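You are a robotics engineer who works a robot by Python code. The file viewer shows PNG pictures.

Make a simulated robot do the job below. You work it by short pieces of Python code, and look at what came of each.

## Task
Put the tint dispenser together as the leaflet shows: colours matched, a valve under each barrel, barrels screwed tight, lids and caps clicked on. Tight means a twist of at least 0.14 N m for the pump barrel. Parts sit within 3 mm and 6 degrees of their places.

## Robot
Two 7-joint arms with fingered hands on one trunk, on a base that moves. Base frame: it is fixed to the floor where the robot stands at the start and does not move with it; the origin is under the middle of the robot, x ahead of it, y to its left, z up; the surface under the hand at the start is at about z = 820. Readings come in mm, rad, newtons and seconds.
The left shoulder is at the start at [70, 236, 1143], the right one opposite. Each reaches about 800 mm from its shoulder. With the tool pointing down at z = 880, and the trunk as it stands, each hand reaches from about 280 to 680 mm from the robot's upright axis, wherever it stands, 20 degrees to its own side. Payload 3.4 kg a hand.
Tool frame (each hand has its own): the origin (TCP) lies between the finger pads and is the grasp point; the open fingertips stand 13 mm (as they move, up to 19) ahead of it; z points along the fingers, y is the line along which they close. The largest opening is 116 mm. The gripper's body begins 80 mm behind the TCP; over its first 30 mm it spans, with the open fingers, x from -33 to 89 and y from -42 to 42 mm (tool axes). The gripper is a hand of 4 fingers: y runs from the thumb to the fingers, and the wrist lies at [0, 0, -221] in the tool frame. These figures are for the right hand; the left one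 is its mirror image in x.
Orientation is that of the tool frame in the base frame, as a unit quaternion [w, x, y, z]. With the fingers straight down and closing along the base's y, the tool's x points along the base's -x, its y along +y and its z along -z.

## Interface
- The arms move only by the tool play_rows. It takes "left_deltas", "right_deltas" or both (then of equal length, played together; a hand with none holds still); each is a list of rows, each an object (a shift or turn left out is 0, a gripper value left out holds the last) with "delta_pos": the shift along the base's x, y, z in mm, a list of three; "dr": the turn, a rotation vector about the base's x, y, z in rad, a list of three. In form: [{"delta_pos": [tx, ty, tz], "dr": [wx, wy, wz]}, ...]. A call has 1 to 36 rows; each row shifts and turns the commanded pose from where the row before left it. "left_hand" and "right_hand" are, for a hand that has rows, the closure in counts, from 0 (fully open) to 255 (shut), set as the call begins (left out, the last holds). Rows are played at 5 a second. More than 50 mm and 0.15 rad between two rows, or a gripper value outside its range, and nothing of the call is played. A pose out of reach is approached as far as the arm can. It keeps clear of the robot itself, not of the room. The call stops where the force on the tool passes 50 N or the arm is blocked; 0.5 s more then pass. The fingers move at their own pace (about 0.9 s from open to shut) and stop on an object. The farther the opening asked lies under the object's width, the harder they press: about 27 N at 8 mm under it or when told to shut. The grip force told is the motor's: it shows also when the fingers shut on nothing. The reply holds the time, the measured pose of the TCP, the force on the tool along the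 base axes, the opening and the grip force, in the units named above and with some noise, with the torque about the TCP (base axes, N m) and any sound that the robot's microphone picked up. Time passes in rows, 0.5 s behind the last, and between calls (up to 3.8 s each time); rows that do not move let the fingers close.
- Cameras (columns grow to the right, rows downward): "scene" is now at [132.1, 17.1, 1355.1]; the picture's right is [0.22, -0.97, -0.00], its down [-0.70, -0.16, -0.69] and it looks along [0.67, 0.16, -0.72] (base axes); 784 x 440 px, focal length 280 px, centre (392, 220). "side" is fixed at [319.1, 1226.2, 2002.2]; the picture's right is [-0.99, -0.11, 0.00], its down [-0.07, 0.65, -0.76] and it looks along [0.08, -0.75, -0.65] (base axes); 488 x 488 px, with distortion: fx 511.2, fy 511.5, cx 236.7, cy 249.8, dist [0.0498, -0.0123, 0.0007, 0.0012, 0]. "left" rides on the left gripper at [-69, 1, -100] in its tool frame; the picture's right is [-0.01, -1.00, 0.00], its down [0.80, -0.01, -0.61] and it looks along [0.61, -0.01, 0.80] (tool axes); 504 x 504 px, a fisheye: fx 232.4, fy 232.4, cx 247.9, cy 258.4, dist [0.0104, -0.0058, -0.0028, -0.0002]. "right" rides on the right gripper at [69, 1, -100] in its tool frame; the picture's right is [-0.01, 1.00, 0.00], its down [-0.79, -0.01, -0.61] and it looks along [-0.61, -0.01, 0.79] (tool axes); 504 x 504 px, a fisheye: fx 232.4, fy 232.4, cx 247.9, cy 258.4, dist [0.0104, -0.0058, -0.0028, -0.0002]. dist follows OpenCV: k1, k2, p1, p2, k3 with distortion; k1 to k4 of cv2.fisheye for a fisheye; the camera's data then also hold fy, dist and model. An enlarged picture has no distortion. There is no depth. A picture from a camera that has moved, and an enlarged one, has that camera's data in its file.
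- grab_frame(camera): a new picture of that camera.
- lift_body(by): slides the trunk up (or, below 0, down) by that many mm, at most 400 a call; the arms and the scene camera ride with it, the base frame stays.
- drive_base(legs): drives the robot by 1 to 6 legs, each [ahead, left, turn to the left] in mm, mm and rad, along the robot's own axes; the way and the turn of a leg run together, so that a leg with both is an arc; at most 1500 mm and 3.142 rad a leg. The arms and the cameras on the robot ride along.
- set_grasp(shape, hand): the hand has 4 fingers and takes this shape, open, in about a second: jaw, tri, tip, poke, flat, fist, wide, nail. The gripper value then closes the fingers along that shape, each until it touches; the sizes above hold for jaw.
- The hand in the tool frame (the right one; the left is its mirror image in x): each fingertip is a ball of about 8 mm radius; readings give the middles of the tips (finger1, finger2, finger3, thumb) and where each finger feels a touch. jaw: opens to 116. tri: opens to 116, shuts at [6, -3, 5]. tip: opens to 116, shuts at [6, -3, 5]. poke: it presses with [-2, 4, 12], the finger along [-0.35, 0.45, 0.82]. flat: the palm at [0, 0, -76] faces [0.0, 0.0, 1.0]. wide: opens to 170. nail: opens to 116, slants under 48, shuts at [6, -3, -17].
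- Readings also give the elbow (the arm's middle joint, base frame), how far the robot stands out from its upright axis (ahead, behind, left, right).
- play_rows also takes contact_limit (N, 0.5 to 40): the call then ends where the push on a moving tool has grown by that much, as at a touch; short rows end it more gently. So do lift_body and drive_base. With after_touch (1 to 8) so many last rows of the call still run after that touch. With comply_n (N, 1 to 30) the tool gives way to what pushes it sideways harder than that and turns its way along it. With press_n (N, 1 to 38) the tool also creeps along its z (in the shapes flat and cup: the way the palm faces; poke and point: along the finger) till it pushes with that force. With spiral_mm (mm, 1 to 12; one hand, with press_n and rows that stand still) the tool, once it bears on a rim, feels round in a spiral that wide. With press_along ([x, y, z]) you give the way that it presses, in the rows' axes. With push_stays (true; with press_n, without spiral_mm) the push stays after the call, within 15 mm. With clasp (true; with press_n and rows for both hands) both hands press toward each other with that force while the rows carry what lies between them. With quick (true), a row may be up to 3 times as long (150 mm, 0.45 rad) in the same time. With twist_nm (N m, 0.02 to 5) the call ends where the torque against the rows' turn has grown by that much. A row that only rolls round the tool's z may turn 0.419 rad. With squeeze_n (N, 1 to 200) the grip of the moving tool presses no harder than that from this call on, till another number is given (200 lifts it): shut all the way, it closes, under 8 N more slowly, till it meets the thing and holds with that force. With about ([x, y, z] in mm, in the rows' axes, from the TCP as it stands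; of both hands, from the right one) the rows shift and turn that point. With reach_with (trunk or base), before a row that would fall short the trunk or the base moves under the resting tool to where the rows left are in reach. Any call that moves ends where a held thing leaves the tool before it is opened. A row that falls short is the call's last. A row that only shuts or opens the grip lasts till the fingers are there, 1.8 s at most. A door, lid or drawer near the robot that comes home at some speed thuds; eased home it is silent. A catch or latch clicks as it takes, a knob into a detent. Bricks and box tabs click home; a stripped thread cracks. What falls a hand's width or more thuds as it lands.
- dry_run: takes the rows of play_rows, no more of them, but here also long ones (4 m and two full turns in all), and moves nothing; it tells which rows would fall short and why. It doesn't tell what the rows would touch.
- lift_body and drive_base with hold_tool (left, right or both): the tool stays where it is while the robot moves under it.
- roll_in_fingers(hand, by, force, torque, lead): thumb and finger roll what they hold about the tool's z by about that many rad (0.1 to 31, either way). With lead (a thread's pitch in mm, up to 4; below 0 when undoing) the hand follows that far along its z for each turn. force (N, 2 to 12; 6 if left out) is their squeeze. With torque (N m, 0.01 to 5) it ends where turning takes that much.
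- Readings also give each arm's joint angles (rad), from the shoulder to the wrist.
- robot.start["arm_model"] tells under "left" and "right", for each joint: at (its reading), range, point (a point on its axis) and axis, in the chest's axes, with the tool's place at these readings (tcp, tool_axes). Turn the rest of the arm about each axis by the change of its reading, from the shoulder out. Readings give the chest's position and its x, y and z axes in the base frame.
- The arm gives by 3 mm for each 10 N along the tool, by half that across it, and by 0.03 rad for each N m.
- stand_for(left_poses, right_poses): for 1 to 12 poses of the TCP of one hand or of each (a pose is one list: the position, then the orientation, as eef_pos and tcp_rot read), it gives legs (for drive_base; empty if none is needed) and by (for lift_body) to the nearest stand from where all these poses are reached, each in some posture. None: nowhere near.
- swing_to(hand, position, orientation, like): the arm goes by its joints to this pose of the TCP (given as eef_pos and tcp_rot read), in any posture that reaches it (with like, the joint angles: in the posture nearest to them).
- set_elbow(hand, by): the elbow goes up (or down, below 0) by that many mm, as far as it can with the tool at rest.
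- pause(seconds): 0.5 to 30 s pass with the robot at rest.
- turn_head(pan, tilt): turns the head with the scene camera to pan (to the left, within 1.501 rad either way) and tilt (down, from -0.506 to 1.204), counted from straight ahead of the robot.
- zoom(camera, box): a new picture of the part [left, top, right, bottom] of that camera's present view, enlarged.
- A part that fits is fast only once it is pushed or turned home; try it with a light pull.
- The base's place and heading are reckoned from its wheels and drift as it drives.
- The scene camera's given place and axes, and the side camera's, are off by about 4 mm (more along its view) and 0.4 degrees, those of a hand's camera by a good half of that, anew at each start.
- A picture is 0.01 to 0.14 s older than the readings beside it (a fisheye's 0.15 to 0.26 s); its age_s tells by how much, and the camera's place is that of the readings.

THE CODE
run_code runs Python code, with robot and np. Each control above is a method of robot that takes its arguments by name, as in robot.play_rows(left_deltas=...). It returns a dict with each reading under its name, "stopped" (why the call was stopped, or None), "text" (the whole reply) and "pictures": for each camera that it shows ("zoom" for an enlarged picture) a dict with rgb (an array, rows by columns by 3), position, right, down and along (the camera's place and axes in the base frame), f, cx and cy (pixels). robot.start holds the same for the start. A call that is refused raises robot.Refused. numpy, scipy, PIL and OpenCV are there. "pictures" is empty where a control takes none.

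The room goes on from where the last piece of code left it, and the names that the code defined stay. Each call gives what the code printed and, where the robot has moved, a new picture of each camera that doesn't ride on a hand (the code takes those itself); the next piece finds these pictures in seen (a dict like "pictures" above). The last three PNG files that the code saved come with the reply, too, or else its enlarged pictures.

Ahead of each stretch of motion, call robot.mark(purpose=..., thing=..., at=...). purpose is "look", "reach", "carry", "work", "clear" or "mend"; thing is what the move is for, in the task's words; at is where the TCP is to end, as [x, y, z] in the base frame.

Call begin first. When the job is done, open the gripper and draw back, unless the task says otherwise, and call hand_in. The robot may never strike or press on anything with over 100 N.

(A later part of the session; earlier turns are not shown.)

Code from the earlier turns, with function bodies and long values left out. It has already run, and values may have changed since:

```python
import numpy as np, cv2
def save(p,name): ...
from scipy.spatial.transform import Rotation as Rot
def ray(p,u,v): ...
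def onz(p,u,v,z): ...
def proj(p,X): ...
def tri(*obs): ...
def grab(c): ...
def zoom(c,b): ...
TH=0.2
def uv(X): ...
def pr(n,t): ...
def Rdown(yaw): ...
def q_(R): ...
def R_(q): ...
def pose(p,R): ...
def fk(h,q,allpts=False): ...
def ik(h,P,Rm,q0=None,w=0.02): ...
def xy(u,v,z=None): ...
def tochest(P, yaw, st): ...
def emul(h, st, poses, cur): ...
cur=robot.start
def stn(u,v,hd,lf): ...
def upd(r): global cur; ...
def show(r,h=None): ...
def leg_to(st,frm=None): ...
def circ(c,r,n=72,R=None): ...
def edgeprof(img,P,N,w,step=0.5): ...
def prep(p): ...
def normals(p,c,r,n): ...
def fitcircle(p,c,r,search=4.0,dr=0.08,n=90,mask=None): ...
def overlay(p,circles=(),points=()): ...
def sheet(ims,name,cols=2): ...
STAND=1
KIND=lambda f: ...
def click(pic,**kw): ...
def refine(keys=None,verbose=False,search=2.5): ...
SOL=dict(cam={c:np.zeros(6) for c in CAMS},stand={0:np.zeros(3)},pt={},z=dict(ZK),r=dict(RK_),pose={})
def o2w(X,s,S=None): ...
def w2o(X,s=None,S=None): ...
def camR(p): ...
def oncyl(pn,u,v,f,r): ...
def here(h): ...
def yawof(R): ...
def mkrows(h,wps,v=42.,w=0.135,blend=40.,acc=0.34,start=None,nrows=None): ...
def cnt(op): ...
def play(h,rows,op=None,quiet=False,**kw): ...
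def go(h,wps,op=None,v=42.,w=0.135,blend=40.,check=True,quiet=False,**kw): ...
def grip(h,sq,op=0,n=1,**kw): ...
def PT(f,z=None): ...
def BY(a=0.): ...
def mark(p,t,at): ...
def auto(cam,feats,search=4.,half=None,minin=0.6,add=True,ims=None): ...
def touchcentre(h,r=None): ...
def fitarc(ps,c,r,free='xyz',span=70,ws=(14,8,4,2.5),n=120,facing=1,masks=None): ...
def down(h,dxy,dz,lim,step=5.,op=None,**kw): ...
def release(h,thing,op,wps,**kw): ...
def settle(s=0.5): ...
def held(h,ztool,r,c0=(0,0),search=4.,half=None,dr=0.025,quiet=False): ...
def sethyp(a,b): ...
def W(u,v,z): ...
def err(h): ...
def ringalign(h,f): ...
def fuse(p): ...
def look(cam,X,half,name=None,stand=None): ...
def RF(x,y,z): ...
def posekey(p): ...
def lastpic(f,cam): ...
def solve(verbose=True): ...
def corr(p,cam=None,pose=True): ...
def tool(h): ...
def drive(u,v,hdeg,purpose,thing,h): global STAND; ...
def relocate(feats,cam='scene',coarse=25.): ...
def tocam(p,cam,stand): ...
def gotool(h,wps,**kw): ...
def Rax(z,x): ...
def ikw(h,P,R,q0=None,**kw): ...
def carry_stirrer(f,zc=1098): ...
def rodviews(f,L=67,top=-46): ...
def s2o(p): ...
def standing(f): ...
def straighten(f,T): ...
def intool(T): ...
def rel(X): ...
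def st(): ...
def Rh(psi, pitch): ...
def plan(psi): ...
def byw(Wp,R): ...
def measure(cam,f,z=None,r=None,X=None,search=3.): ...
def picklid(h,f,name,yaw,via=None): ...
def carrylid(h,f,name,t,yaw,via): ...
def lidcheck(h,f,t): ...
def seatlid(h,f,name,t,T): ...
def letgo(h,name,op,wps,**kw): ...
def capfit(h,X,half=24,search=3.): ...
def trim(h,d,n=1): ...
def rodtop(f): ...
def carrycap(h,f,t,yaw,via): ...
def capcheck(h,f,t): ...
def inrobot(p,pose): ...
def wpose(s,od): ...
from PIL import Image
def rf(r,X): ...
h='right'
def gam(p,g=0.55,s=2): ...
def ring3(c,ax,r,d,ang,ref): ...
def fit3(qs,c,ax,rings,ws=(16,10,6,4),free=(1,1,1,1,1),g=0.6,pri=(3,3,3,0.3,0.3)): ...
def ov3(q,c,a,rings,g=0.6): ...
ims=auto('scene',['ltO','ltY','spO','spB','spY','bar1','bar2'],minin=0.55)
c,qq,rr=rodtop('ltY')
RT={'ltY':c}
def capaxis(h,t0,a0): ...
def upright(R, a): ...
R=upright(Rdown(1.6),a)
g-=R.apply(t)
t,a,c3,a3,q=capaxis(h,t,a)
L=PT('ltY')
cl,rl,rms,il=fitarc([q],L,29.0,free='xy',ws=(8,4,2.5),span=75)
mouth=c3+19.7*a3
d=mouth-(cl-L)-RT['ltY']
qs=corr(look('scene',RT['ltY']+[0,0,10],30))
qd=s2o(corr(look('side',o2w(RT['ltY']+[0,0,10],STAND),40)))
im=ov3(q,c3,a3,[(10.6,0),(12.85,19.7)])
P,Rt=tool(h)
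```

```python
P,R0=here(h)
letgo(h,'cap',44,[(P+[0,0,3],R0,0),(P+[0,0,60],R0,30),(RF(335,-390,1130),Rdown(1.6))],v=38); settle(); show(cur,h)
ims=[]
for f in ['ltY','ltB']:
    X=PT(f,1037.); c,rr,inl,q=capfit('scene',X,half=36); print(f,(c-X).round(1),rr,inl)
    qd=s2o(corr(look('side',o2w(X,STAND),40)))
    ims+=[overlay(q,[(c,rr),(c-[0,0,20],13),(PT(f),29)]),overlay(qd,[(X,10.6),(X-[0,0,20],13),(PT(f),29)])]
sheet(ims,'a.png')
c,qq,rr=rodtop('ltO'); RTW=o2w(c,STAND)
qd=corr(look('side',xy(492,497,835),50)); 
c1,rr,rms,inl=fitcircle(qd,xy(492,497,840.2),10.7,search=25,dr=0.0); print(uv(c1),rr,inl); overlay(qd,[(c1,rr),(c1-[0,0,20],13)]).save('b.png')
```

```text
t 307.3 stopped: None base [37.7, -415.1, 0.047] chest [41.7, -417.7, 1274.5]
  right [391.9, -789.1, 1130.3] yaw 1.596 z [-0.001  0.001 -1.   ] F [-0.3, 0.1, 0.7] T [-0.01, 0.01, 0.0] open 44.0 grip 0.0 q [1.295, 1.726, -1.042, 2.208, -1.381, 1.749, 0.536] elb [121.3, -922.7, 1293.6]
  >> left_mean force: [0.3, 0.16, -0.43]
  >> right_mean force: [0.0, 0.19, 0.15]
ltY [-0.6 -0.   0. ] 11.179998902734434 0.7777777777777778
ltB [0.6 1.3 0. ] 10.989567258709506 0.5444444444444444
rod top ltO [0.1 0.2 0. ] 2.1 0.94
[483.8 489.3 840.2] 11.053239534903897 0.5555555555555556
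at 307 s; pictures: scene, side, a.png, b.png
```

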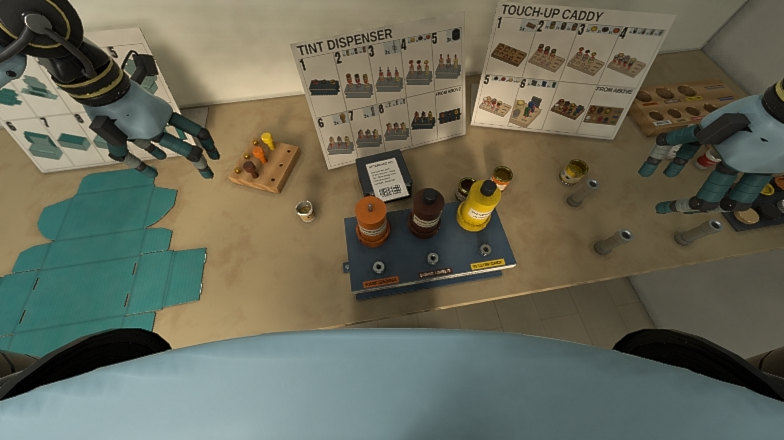

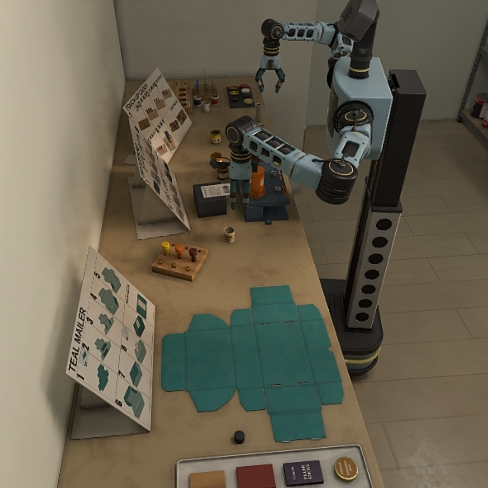

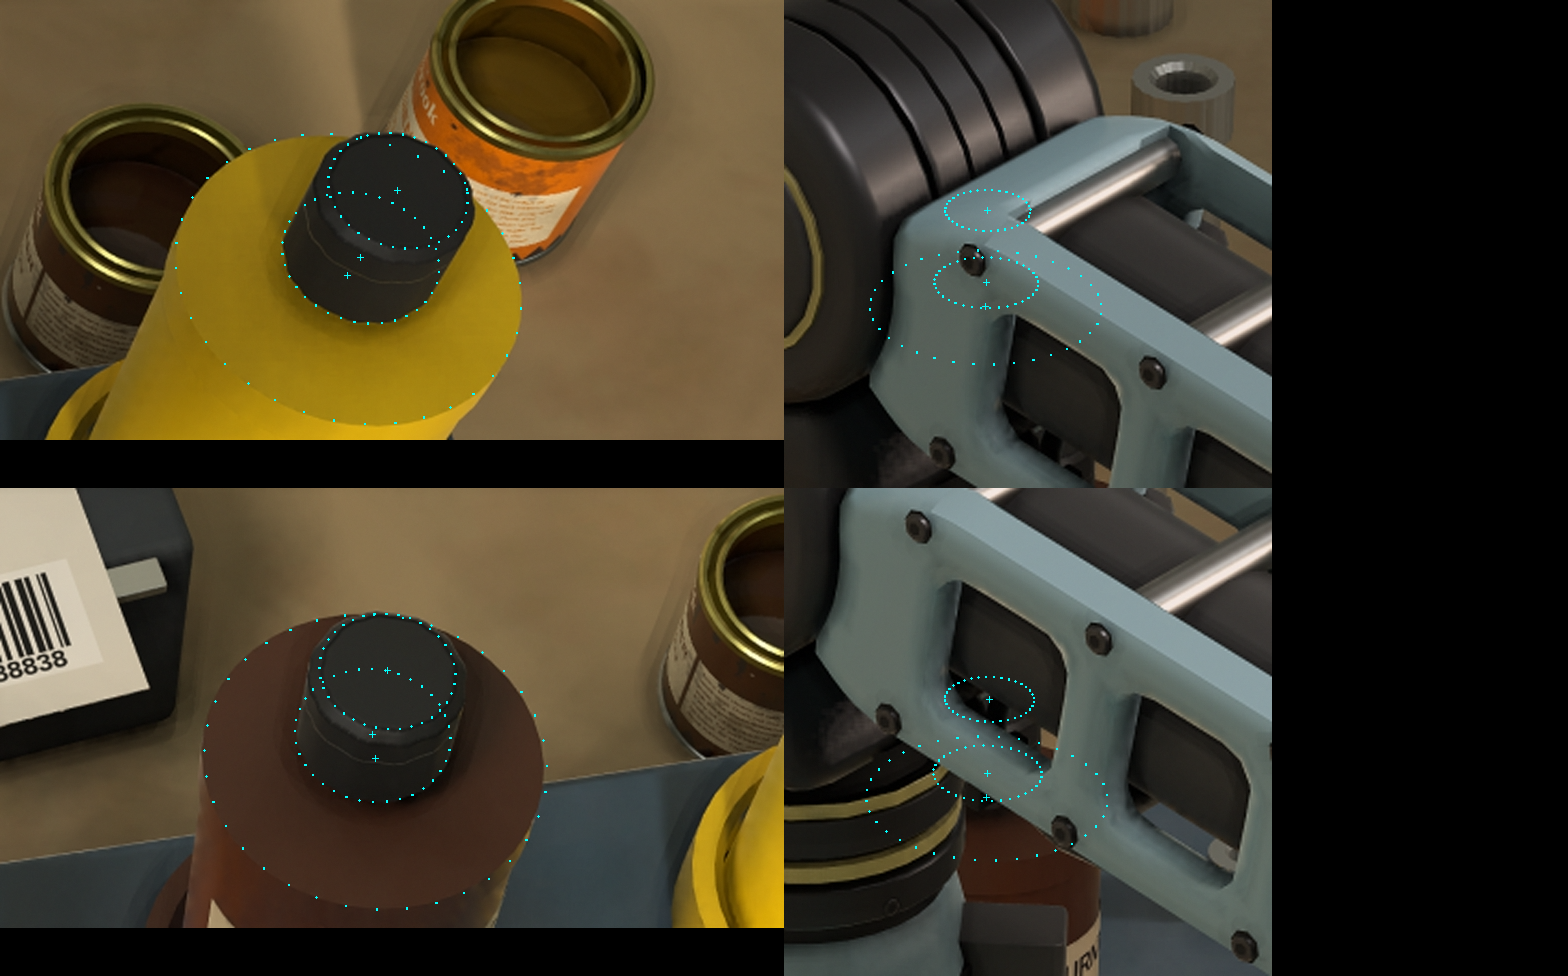

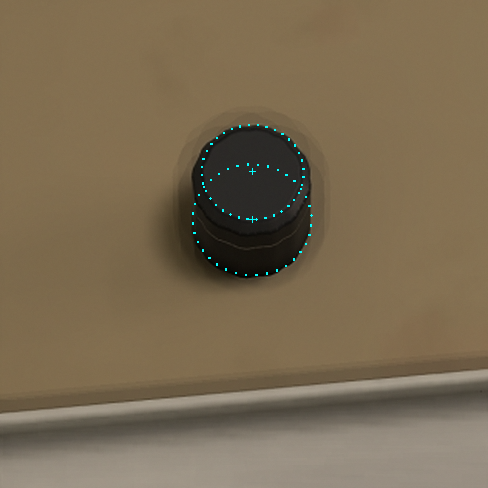

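```python
SOL['pt']['cap1']=c1.copy()
pd=grab('side'); pd['cam']='side'; qd0=corr(pd,'side',pose=False)
for nm,(a,b,z) in dict(lf1=(154.5,306,821),lf2=(151,431,821),top1=(90,246,1083),top2=(66,373,1083),tray=(240,453,833)).items(): print(nm,uv(onz(qd0,a,b,z)))
qd=corr(look('side',c1,130)); Rw=Rdown(TH+np.radians(48)); G=c1-Rw.apply([-18.7,0,0])
overlay(qd,[(np.r_[(G+Rw.apply([x,y,0]))[:2],822],9) for x in(-19,19) for y in(-30,30)]).resize((976,976)).save('a.png')
print(emul('left',stn(30,-20,-25,130),[(np.r_[G[:2],950],TH+np.radians(48)),(np.r_[G[:2],837],TH+np.radians(48))],cur)[:80])
```

```text
lf1 [703.   26.9 821. ]
lf2 [700.2 448.  821. ]
top1 [ 851.7   32.2 1083. ]
top2 [ 851.7  449.2 1083. ]
tray [486.7 531.7 833. ]
every row is in reach
left fingertips at the last pose, as now bent (base frame)
at 307 s; pictures: scene, side, a.png
```

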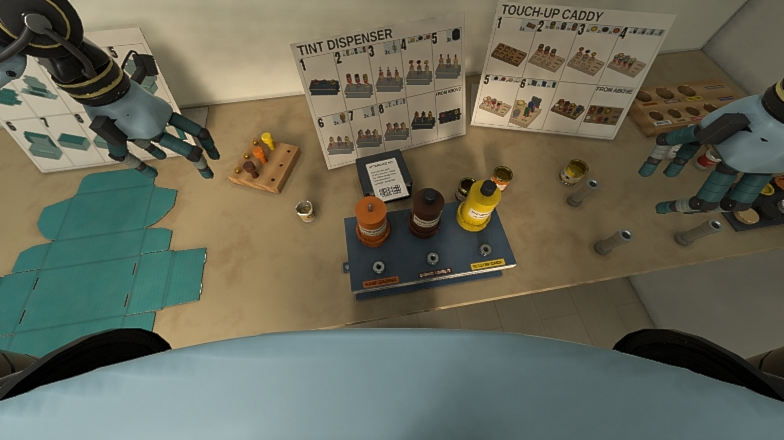

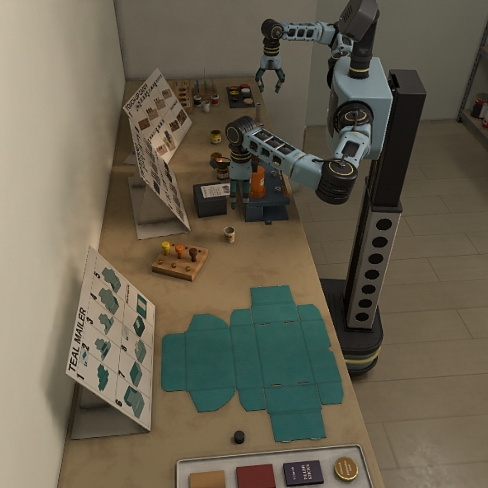

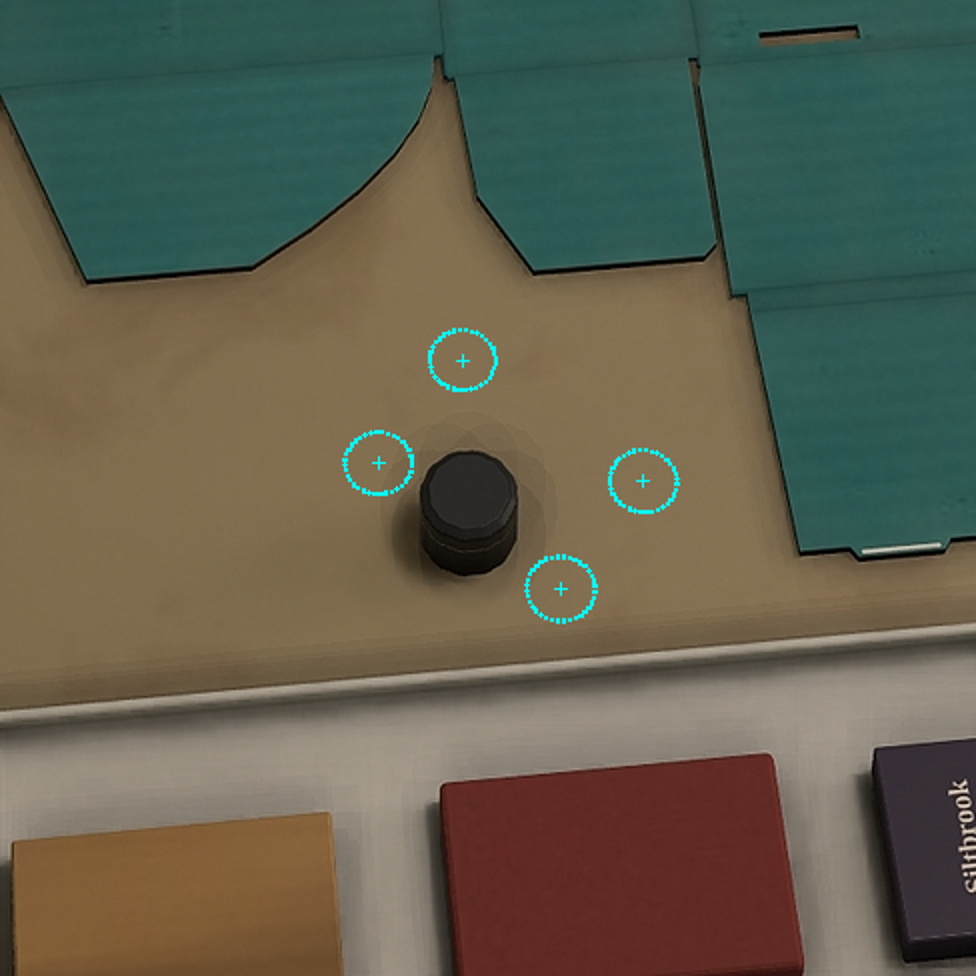

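```python
drive(30,-20,-25,'reach','cap','left')
h='left'; show(cur,h)
relocate(['ltO','ltY','spO','spB','bar2'])
ims=auto('scene',['ltO','ltY','spO','spB','spY','bar2'],minin=0.55)
solve(False); print((SOL['stand'][STAND]*[1,1,57.3]).round(2))
sheet(ims,'a.png',3)
```

```text
leg [-5.43860e+01  3.86126e+02 -2.64000e-01] aim [ 16.413 -26.88   -0.217] got [21.5, -27.6, -0.216] None
t 310.5 stopped: None base [21.5, -27.6, -0.216] chest [21.2, -27.9, 1274.9]
  left [485.2, 216.4, 1098.8] yaw -0.229 z [-0.002  0.    -1.   ] F [0.5, 0.6, 0.6] T [0.02, 0.02, -0.01] open 71.1 grip 0.0 q [1.415, 1.396, -1.257, 2.059, -1.518, 1.726, -0.916] elb [269.4, 429.9, 1273.7]
  >> left_mean force: [-0.01, 0.05, -0.29]
  >> right_mean force: [-0.17, 0.04, 0.07]
coarse ltO [1.4 1.5 0. ] 29.0 0.94
coarse ltY [0.8 1.6 0. ] 28.9 0.89
coarse spO [1.3 1.6 0. ] 10.5 0.86
coarse spB [1.2 1.6 0. ] 10.5 0.97
coarse bar2 [0.5 1.5 0. ] 14.8 0.92
stand [15.07302878 10.99901907 -8.72066603] [ 0.1 -0.1 -0.2  0.1  0.  -0.2  0.1 -0.  -0.   0.2  0. ]
scene ltO shift [-0.1 -0.1] r 28.99 rms 0.29 inl 0.98
scene ltY shift [-0.2  0.1] r 28.90 rms 0.35 inl 0.87
scene spO shift [-0.1 -0.2] r 10.51 rms 0.39 inl 0.93
scene spB shift [-0.  -0.1] r 10.51 rms 0.24 inl 0.98
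scene spY shift [ 0. -0.] r 10.50 rms 0.30 inl 0.96
scene bar2 shift [-0.1  0.3] r 14.83 rms 0.71 inl 0.82
[15.23 11.19 -1.01]
at 310 s; pictures: scene, side
```

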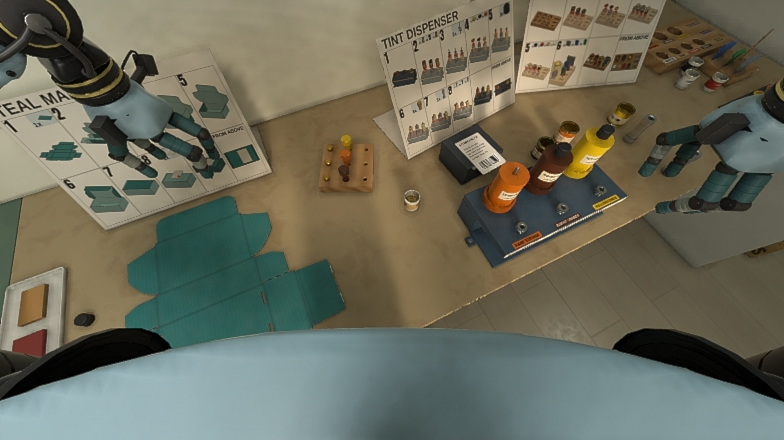

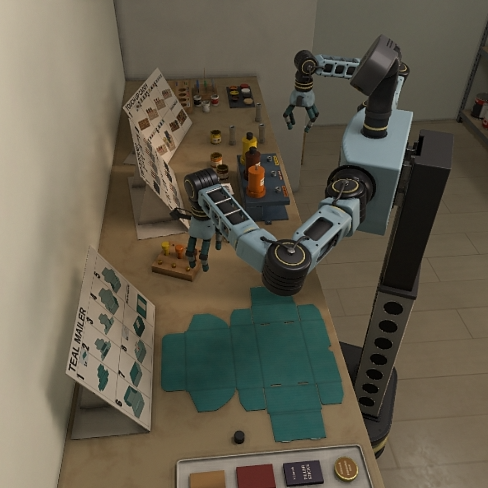

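```python
X=PT('cap1'); c,rr,inl,qc=capfit('scene',X,half=30,search=6); print((c-X).round(1),rr,inl)
CAP=(c+X)/2 if np.linalg.norm(c-X)<4 else X
R=Rdown(BY(np.radians(62))); G=CAP-R.apply([-18.7,0,0]); G[2]=837.0; Hv=G+[0,0,26]
mark('reach','cap',G)
gotool(h,[(Hv+[0,0,55],R,50),(Hv,R)],op=44,v=42,quiet=True); settle(); show(cur,h)
P,Rt=tool(h); c,rr,inl,q=capfit(h,CAP,half=30,search=5); t=Rt.inv().apply(c-P); print(P,'cap',c,rr,inl,'in tool',t.round(2), cur['left_fingertips'])
overlay(q,[(c,rr),(c-[0,0,20],13)]).save('a.png'); save(grab(h),'b.png')
```

```text
[-0.1  2.4  0. ] 10.84565679738425 0.4777777777777778
t 315.2 stopped: None base [21.5, -27.6, -0.216] chest [21.1, -25.2, 1273.6]
  left [346.3, 552.2, 864.4] yaw 1.294 z [-0.004  0.005 -1.   ] F [-0.8, -0.4, -0.2] T [-0.01, -0.03, -0.02] open 44.0 grip 0.0 q [1.229, 1.915, -1.991, 1.529, -1.388, 0.84, -0.534] elb [134.9, 464.5, 1282.8]
  >> left_mean force: [-0.04, 0.09, -0.04]
  >> right_mean force: [-0.28, 0.01, -0.22]
[346.66857963 551.17051021 864.01902957] cap [351.56554566 570.38665169 840.2       ] 10.858436971182837 0.5111111111111111 in tool [-19.72   0.41  23.91] [[-19.2, 30.5, 5.3], [18.9, 30.0, 4.5], [19.0, -29.9, 6.0], [-19.0, -29.7, 3.5]]
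at 315 s; pictures: scene, side, a.png, b.png
```

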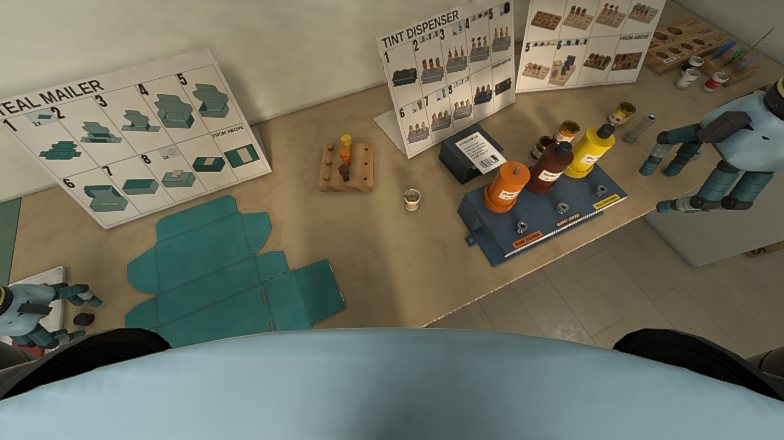

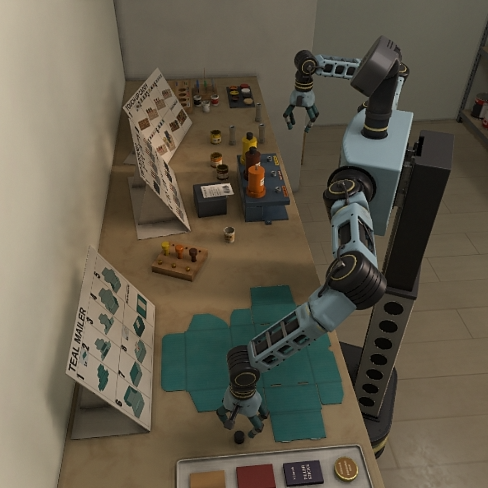

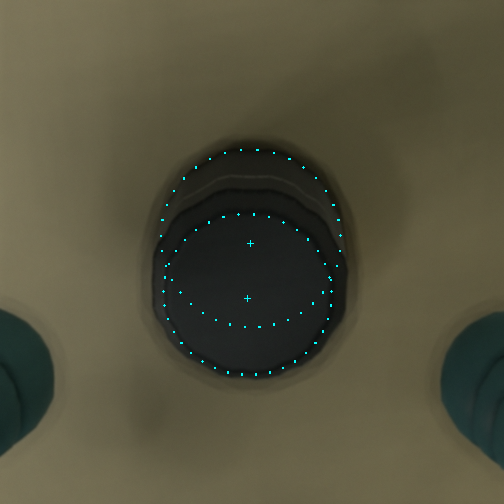

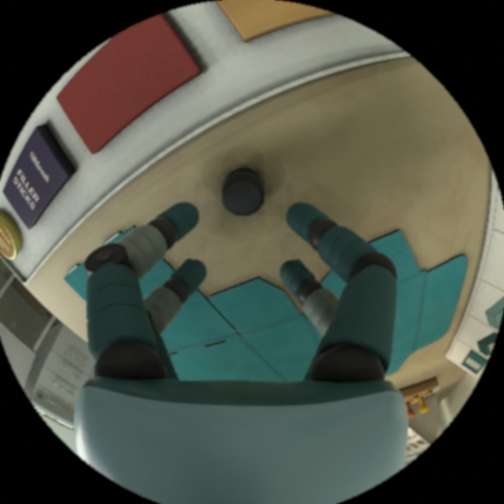

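```python
d=Rt.apply([t[0]+18.7,t[1],0]); print(d)
down(h,d[:2],837.0-P[2],6,step=9,quiet=True); settle(); show(cur,h)
P,Rt=tool(h); q=corr(look(h,c,34))
c3,a3,e,ims=fit3([q],c,[0,0,-1.],[(10.6,0,-140,140),(12.85,19.7,-65,65)],ws=(8,5,3),free=(1,1,0,0,0))
t=Rt.inv().apply(c3-P); print(P,c3,'in tool',t.round(2),e, cur['left_fingertips'])
ims[0].resize((1008,1008)).save('a.png')
```

```text
[-0.11709269  1.09191635  0.00630033]
t 317.2 stopped: None base [21.5, -27.6, -0.216] chest [21.2, -25.2, 1273.6]
  left [345.7, 553.6, 837.2] yaw 1.294 z [-0.002  0.006 -1.   ] F [0.0, 0.6, -1.0] T [0.02, -0.03, 0.0] open 44.0 grip 0.0 q [1.222, 1.838, -2.082, 1.459, -1.323, 0.749, -0.564] elb [149.6, 463.2, 1276.4]
  >> left_mean force: [-0.21, -0.1, -0.24]
  >> right_mean force: [0.03, -0.19, -0.01]
[345.67473981 552.66942975 836.76291345] [351.80173187 570.97942205 840.2       ] in tool [-19.31  -0.87  -3.34] 0.6172605344412431 [[-19.2, 30.5, 5.3], [18.9, 30.0, 4.5], [19.0, -29.9, 6.0], [-19.0, -29.7, 3.5]]
at 317 s; pictures: scene, side, a.png
```

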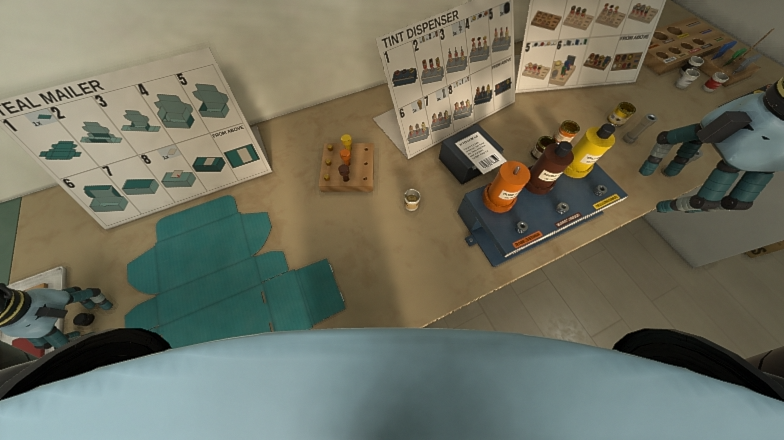

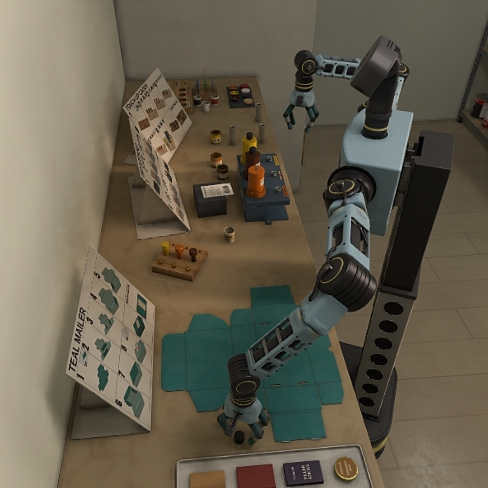

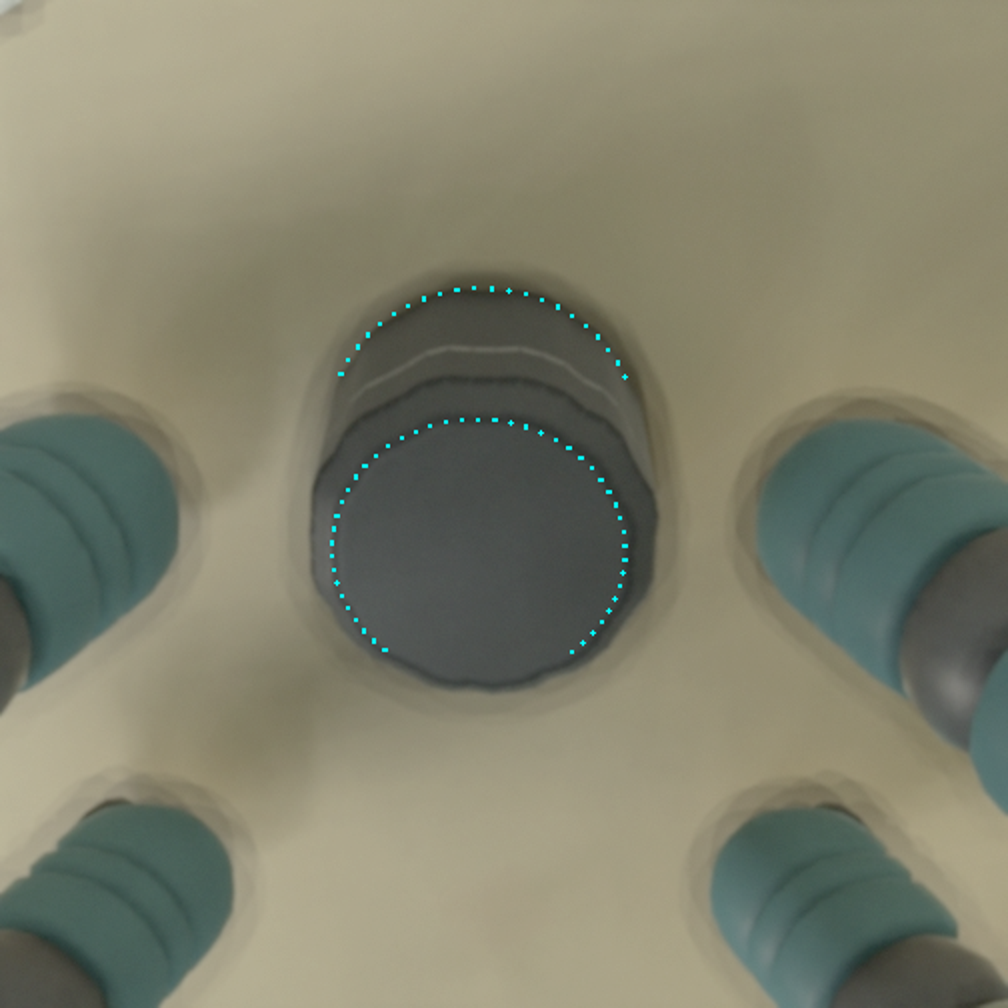

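```python
grip(h,13); settle(); show(cur,h); print(cur['left_fingertips'])
t,a,c3,a3,q=capaxis(h,t,[0,0,1.]); ov3(q,c3,a3,[(10.6,0),(12.85,19.7)]).resize((1008,1008)).save('a.png')
```

```text
t 318.9 stopped: None base [21.5, -27.6, -0.216] chest [21.1, -25.2, 1273.6]
  left [345.6, 553.6, 837.3] yaw 1.294 z [-0.002  0.006 -1.   ] F [-0.6, 0.6, 0.2] T [0.0, 0.02, -0.02] open 18.3 grip 0.0 q [1.222, 1.838, -2.082, 1.459, -1.323, 0.749, -0.564] elb [149.6, 463.2, 1276.4]
  >> left_mean force: [0.0, -0.13, 0.0]
  >> left_touch: [[-19.0, 12.7, 5.7], -, -, [-20.5, -12.9, 4.9]]
  >> right_mean force: [-0.01, -0.16, -0.23]
  >> left joints allow a turn about the tool's z of: [2.443, -3.491]
t 319.4 stopped: None base [21.5, -27.6, -0.216] chest [21.1, -25.2, 1273.6]
  left [345.6, 553.6, 837.3] yaw 1.294 z [-0.002  0.006 -1.   ] F [0.3, 0.9, 0.7] T [0.01, 0.0, 0.01] open 14.8 grip 5.6 q [1.222, 1.838, -2.082, 1.459, -1.323, 0.749, -0.564] elb [149.6, 463.2, 1276.4]
  >> left_mean force: [-0.12, -0.47, -0.11]
  >> left_touch: [[-18.6, 13.4, 5.4], -, -, [-20.0, -12.5, 4.8]]
  >> right_mean force: [0.18, 0.02, 0.16]
[[-18.3, 20.4, 5.4], [19.5, 7.7, 5.6], [19.4, -6.5, 5.0], [-20.3, -20.9, 5.0]]
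cap [-19.45  -0.22  -3.84] [-0.016 -0.026  1.   ] 0.86 mouth [-19.76  -0.73  15.85] axis in room [ 0.026  0.015 -1.   ]
at 319 s; pictures: scene, side, a.png
```

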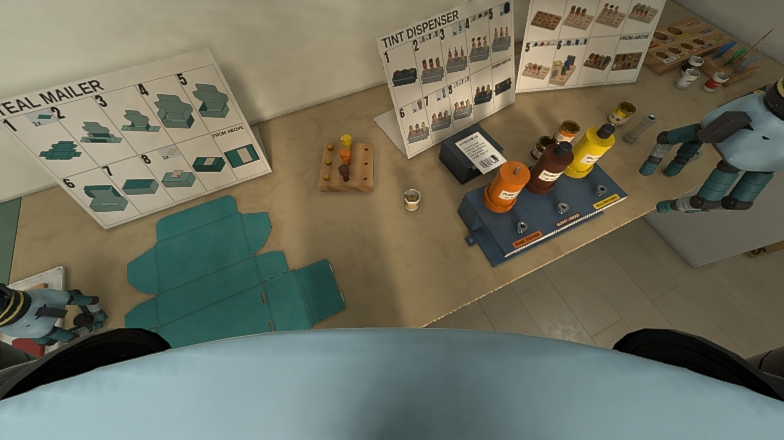

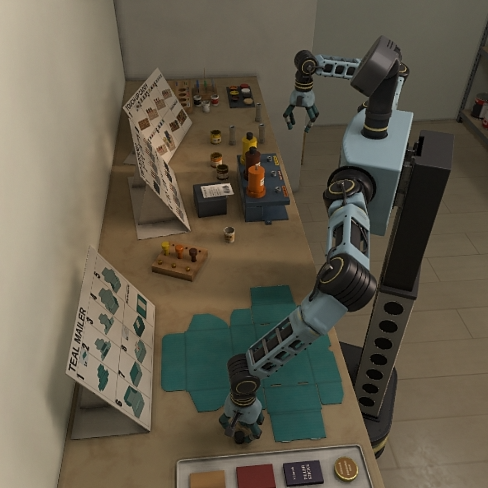

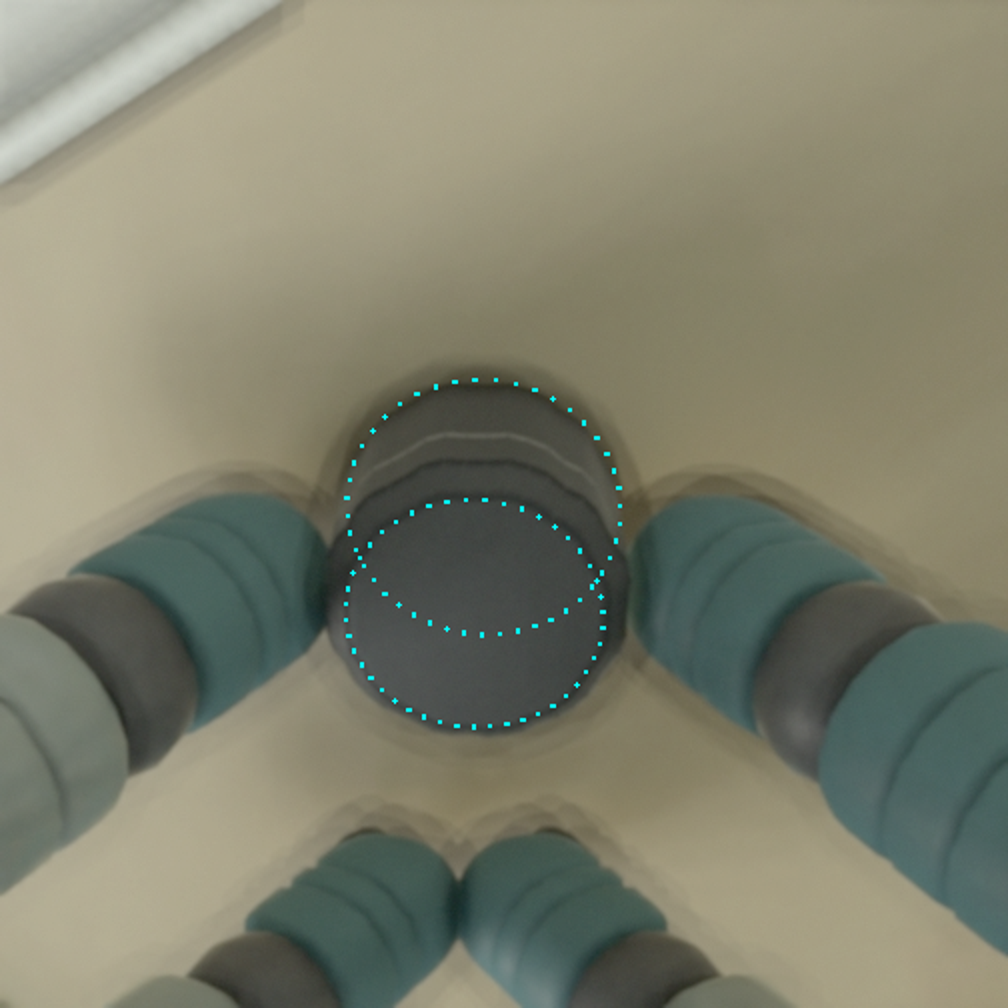

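```python
P,R0=here(h); K=RF(330,330,1110)
mark('carry','cap',K)
go(h,[(P+[0,0,70],R,45),(K,R)],v=42,quiet=True); show(cur,h)
assert cur['left_touch'][0] is not None and cur['left_finger_force']>4
drive(20,-230,-55,'carry','cap','left'); show(cur,h)
relocate(['ltO','ltY','spO','spB','spY','bar1','bar2'])
ims=auto('scene',['ltO','ltY','spO','spB','spY','bar1','bar2'],minin=0.55)
solve(False); print((SOL['stand'][STAND]*[1,1,57.3]).round(2))
c,qq,rr=rodtop('ltO'); RT={'ltO':c}; print(w2o(RTW)-c)
```

```text
t 323.5 stopped: None base [21.5, -27.6, -0.216] chest [21.0, -27.6, 1276.3]
  left [415.5, 226.1, 1108.6] yaw 1.304 z [ 0.    -0.007 -1.   ] F [0.1, 0.3, 0.1] T [-0.02, 0.0, 0.04] open 14.5 grip 12.8 q [1.323, 1.623, -1.121, 2.332, -1.421, 1.702, 0.677] elb [214.5, 450.9, 1286.6]
  >> left_touch: [[-19.2, 11.0, 3.9], -, -, [-19.1, -13.7, 4.1]]
  >> left joints allow a turn about the tool's z of: [3.665, -2.269]
leg [ 124.262 -168.569   -0.526] aim [  53.685 -232.094   -0.742] got [51.8, -234.0, -0.752] None
t 326.7 stopped: None base [51.8, -234.0, -0.752] chest [51.4, -237.2, 1275.6]
  left [519.5, -219.1, 1108.6] yaw 0.773 z [-0.001 -0.007 -1.   ] F [0.2, -0.1, -0.1] T [-0.03, 0.0, 0.01] open 14.4 grip 13.2 q [1.323, 1.623, -1.121, 2.332, -1.421, 1.702, 0.675] elb [457.7, 78.4, 1285.5]
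  >> left_mean force: [0.16, 0.44, 0.01]
  >> left_touch: [[-19.3, 11.0, 4.0], -, -, [-19.0, -14.3, 3.5]]
  >> right_mean force: [-0.16, -0.42, 0.13]
coarse ltO [ 0.5 -2.6  0. ] 29.0 0.86
coarse ltY [ 0.1 -2.7  0. ] 28.9 0.77
coarse spO [ 0.5 -2.5  0. ] 10.5 0.78
coarse spB [ 0.4 -2.6  0. ] 10.5 0.86
coarse spY [ 0.2 -2.6  0. ] 10.5 0.89
coarse bar1 [-0.1 -2.6  0. ] 14.8 0.94
coarse bar2 [-0.2 -2.5  0. ] 14.8 0.94
stand [11.0142763  12.87655424 -8.27742203] [ 0.1 -0.  -0.1 -0.   0.  -0.   0.  -0.1 -0.  -0.1  0.   0.  -0.   0.2
  0. ]
scene ltO shift [0.  0.1] r 28.98 rms 0.43 inl 0.87
scene ltY shift [-0.2 -0. ] r 28.91 rms 0.36 inl 0.79
scene spO shift [-0.1 -0.1] r 10.52 rms 0.44 inl 0.87
scene spB shift [-0. -0.] r 10.52 rms 0.38 inl 0.94
scene spY shift [ 0. -0.] r 10.50 rms 0.34 inl 0.90
scene bar1 shift [0.  0.1] r 14.82 rms 0.68 inl 0.81
scene bar2 shift [-0.1  0.1] r 14.83 rms 0.65 inl 0.92
[11.05 12.92 -0.95]
rod top ltO [0.  0.1 0. ] 2.1 0.72
[0.06235637 0.06147997 0.        ]
at 327 s; pictures: scene, side, 1185_zoom.png, 1187_zoom.png, 1189_zoom.png
```

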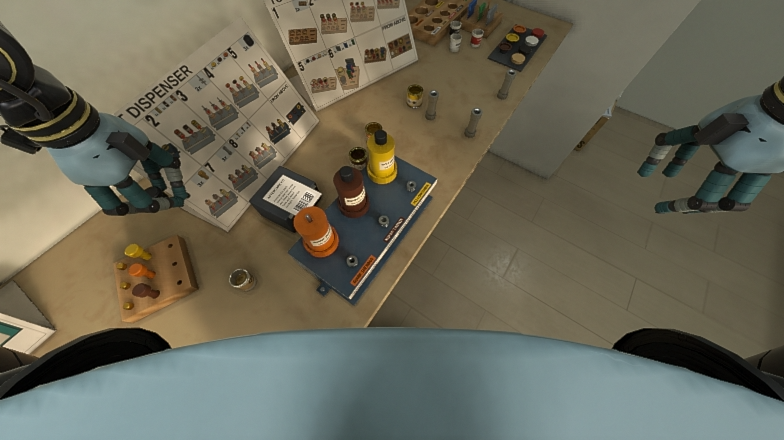

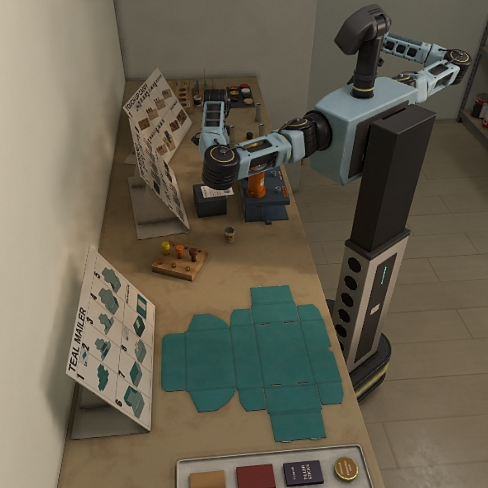

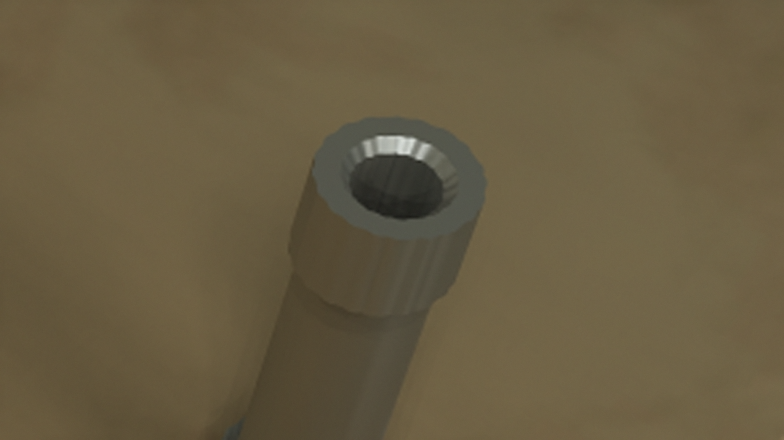

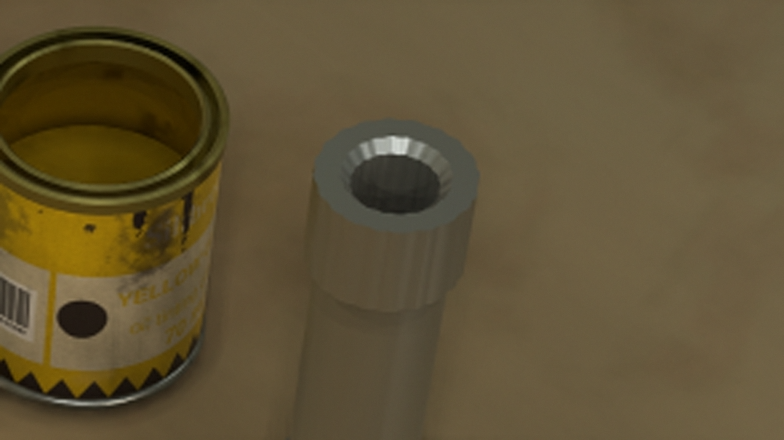

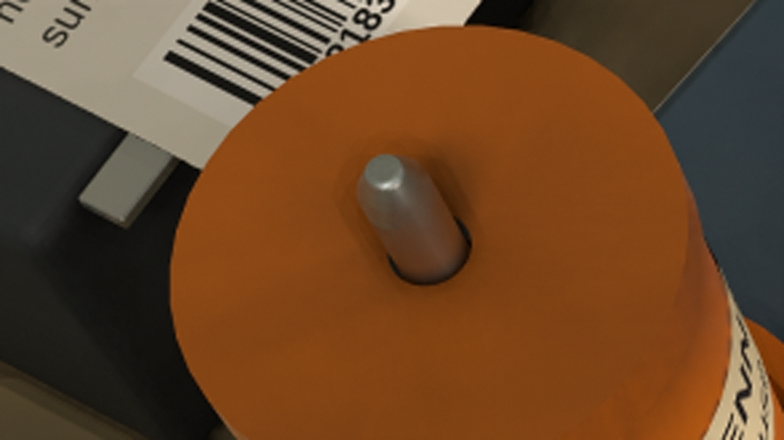

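```python
t,a,c3,a3,q=capaxis(h,t+[0,-1,-0.3],a)
R=upright(Rdown(0.77),a); g=RT['ltO'].copy(); g[2]=1029+5+20; g-=R.apply(t)
mark('carry','cap',g-[0,0,18])
gotool(h,[(g+[0,0,32],R,25),(g,R)],v=36,quiet=True); settle(); show(cur,h)
t,a,c3,a3,q=capaxis(h,t,a); L=PT('ltO'); cl,rl,rms,il=fitarc([q],L,29.0,free='xy',ws=(8,4,2.5),span=75)
mouth=c3+19.7*a3; d=mouth-(cl-L)-RT['ltO']; print('lid seen - model',(cl-L).round(1),round(il,2),'mouth - rod',d.round(1))
qs=corr(look('scene',RT['ltO']+[0,0,10],30)); qd=s2o(corr(look('side',o2w(RT['ltO']+[0,0,10],STAND),40)))
im=ov3(q,c3,a3,[(10.6,0),(12.85,19.7)]); 
sheet([im,overlay(q,[(cl,29)]),ov3(qs,c3-(cl-L),a3,[(10.6,0),(12.85,19.7)]),ov3(qd,c3-(cl-L),a3,[(10.6,0),(12.85,19.7)])],'a.png')
```

```text
cap [-20.05  -2.1   -4.67] [0.021 0.07  0.997] 0.76 mouth [-19.63  -0.72  14.97] axis in room [-0.065  0.03  -0.997]
t 329.4 stopped: None base [51.8, -234.0, -0.752] chest [52.6, -238.8, 1274.5]
  left [385.8, -375.3, 1048.2] yaw 0.770 z [ 0.069 -0.032 -0.997] F [0.2, 0.1, -0.5] T [0.03, 0.01, -0.02] open 14.4 grip 12.8 q [1.288, 0.838, -1.318, 2.358, -1.752, 1.749, 1.428] elb [534.8, -113.6, 1225.0]
  >> left_mean force: [-0.15, 0.23, 0.14]
  >> left_touch: [[-19.1, 11.4, 2.9], -, -, [-18.2, -13.7, 4.2]]
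  >> right_mean force: [0.13, 0.1, 0.11]
cap [-19.69  -2.05  -4.74] [-0.014  0.062  0.998] 0.49 mouth [-19.97  -0.82  14.92] axis in room [ 0.035  0.025 -0.999]
lid seen - model [-0.1 -0.2  0. ] 0.87 mouth - rod [0.8 0.1 5.5]
at 329 s; pictures: scene, side, a.png
```

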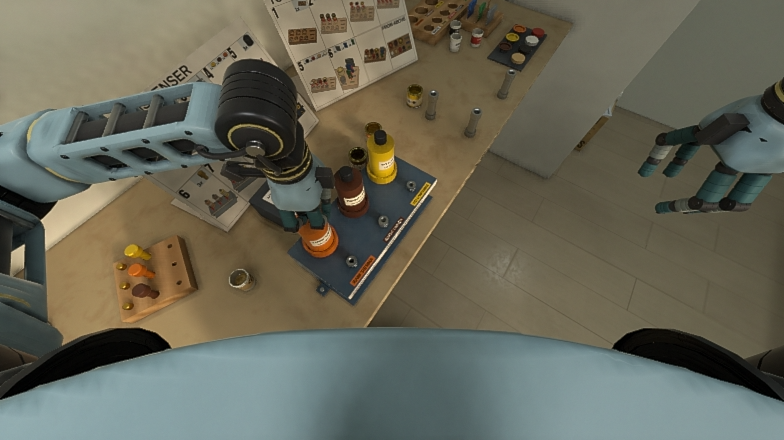

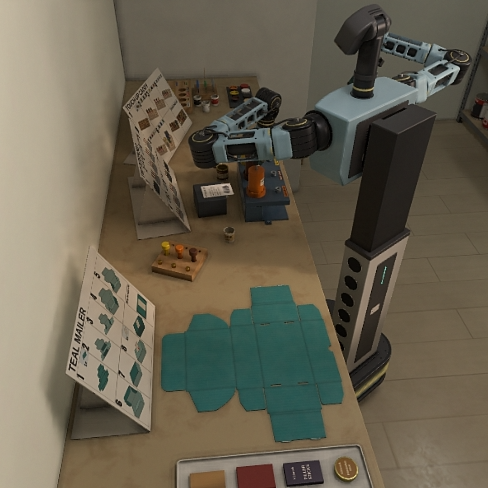

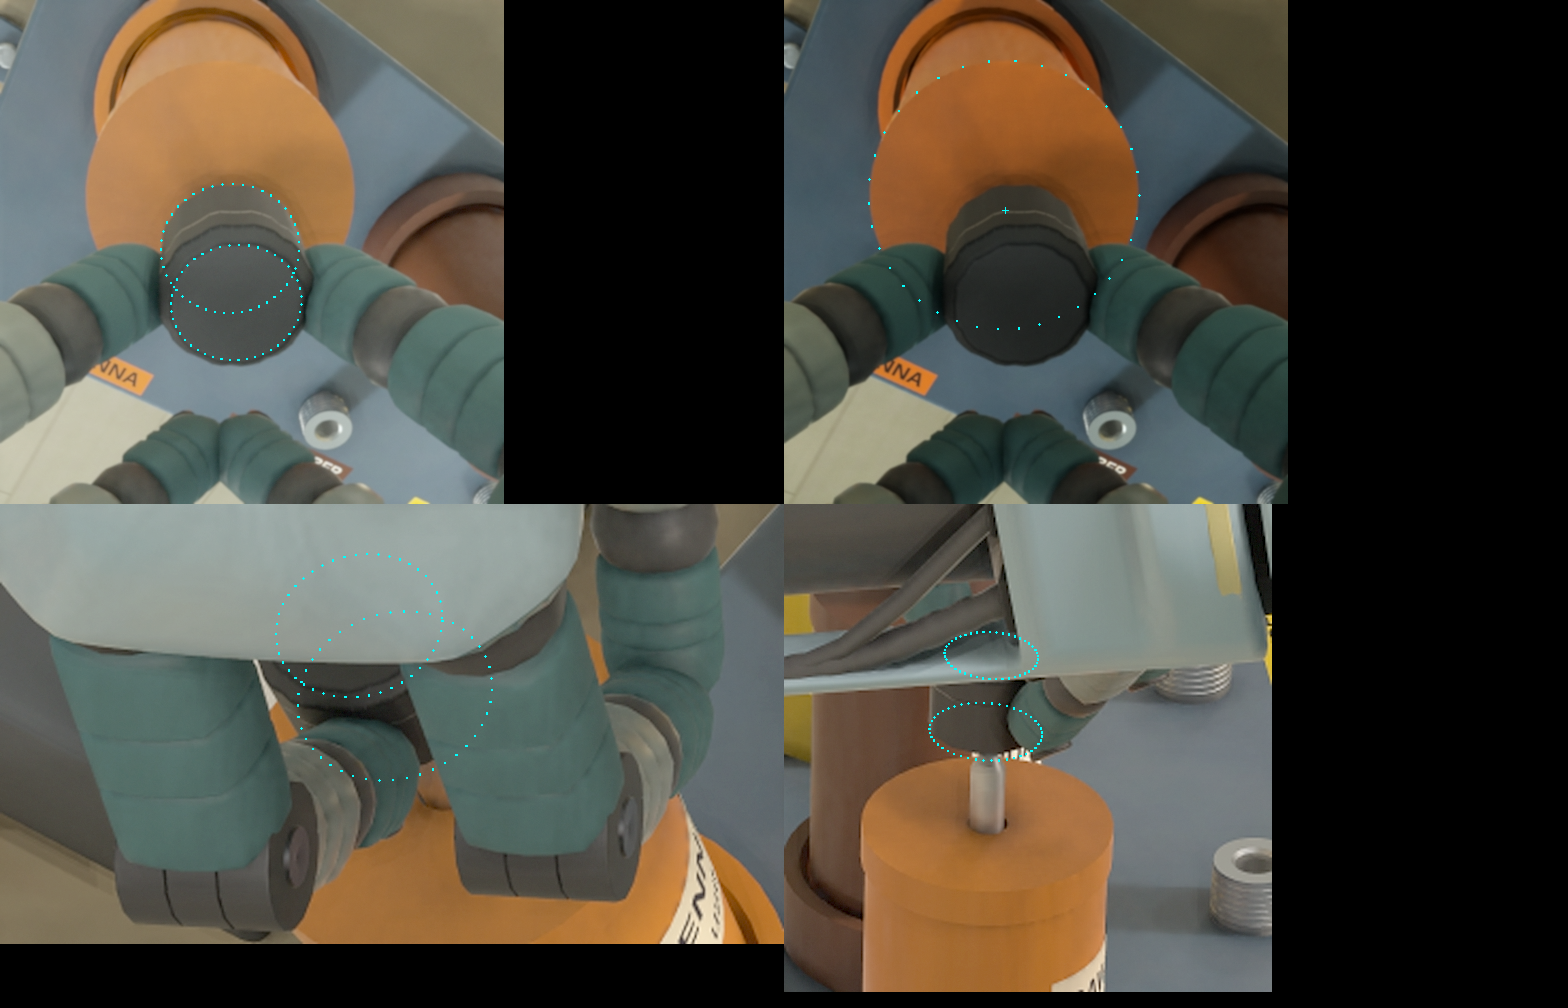

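```python
Ls,rl,rms,il=fitarc([qd],L,29.0,free='xz',ws=(8,4,2.5),span=80,facing=-1) if False else (L,0,0,0)
cs,as_,e,im2=fit3([qd],L,[0,0,-1.],[(29,0,-80,80),(29,0,100,150),(29,0,210,260)],ws=(6,4,3),free=(1,0,1,0,0)); print('side: lid seen - model',(cs-L).round(2),e)
qd2=dict(qd); qd2['position']=qd['position']-(cs-L); q2=dict(q); q2['position']=q['position']-(cl-L)
cj,aj,e,ims=fit3([q2,qd2],c3-(cl-L)+[0.3,0.3,1],a3,[(10.6,0,-140,140,0),(12.85,19.7,-65,65,0),(12.85,19.7,-85,20,1)],ws=(8,5,3),pri=(3,3,3,.3,.3))
print('joint mouth - rod',(cj+19.7*aj-RT['ltO']).round(2),aj.round(3),e)
def up2(im,box,s=3): im=im.crop(box); return im.resize((im.width*s,im.height*s),Image.LANCZOS)
sheet([up2(ov3(qd2,cj,aj,[(12.85,19.7)]),(90,130,330,400)),up2(ov3(qs,cj,aj,[(12.85,19.7),(12.85,2.5)]),(230,100,500,330))],'a.png')
```

```text
side: lid seen - model [-0.03  0.   -0.09] 0.02447262156798075
joint mouth - rod [1.21 0.52 7.84] [ 0.028  0.013 -1.   ] 0.5168257931718908
at 329 s; pictures: a.png
```

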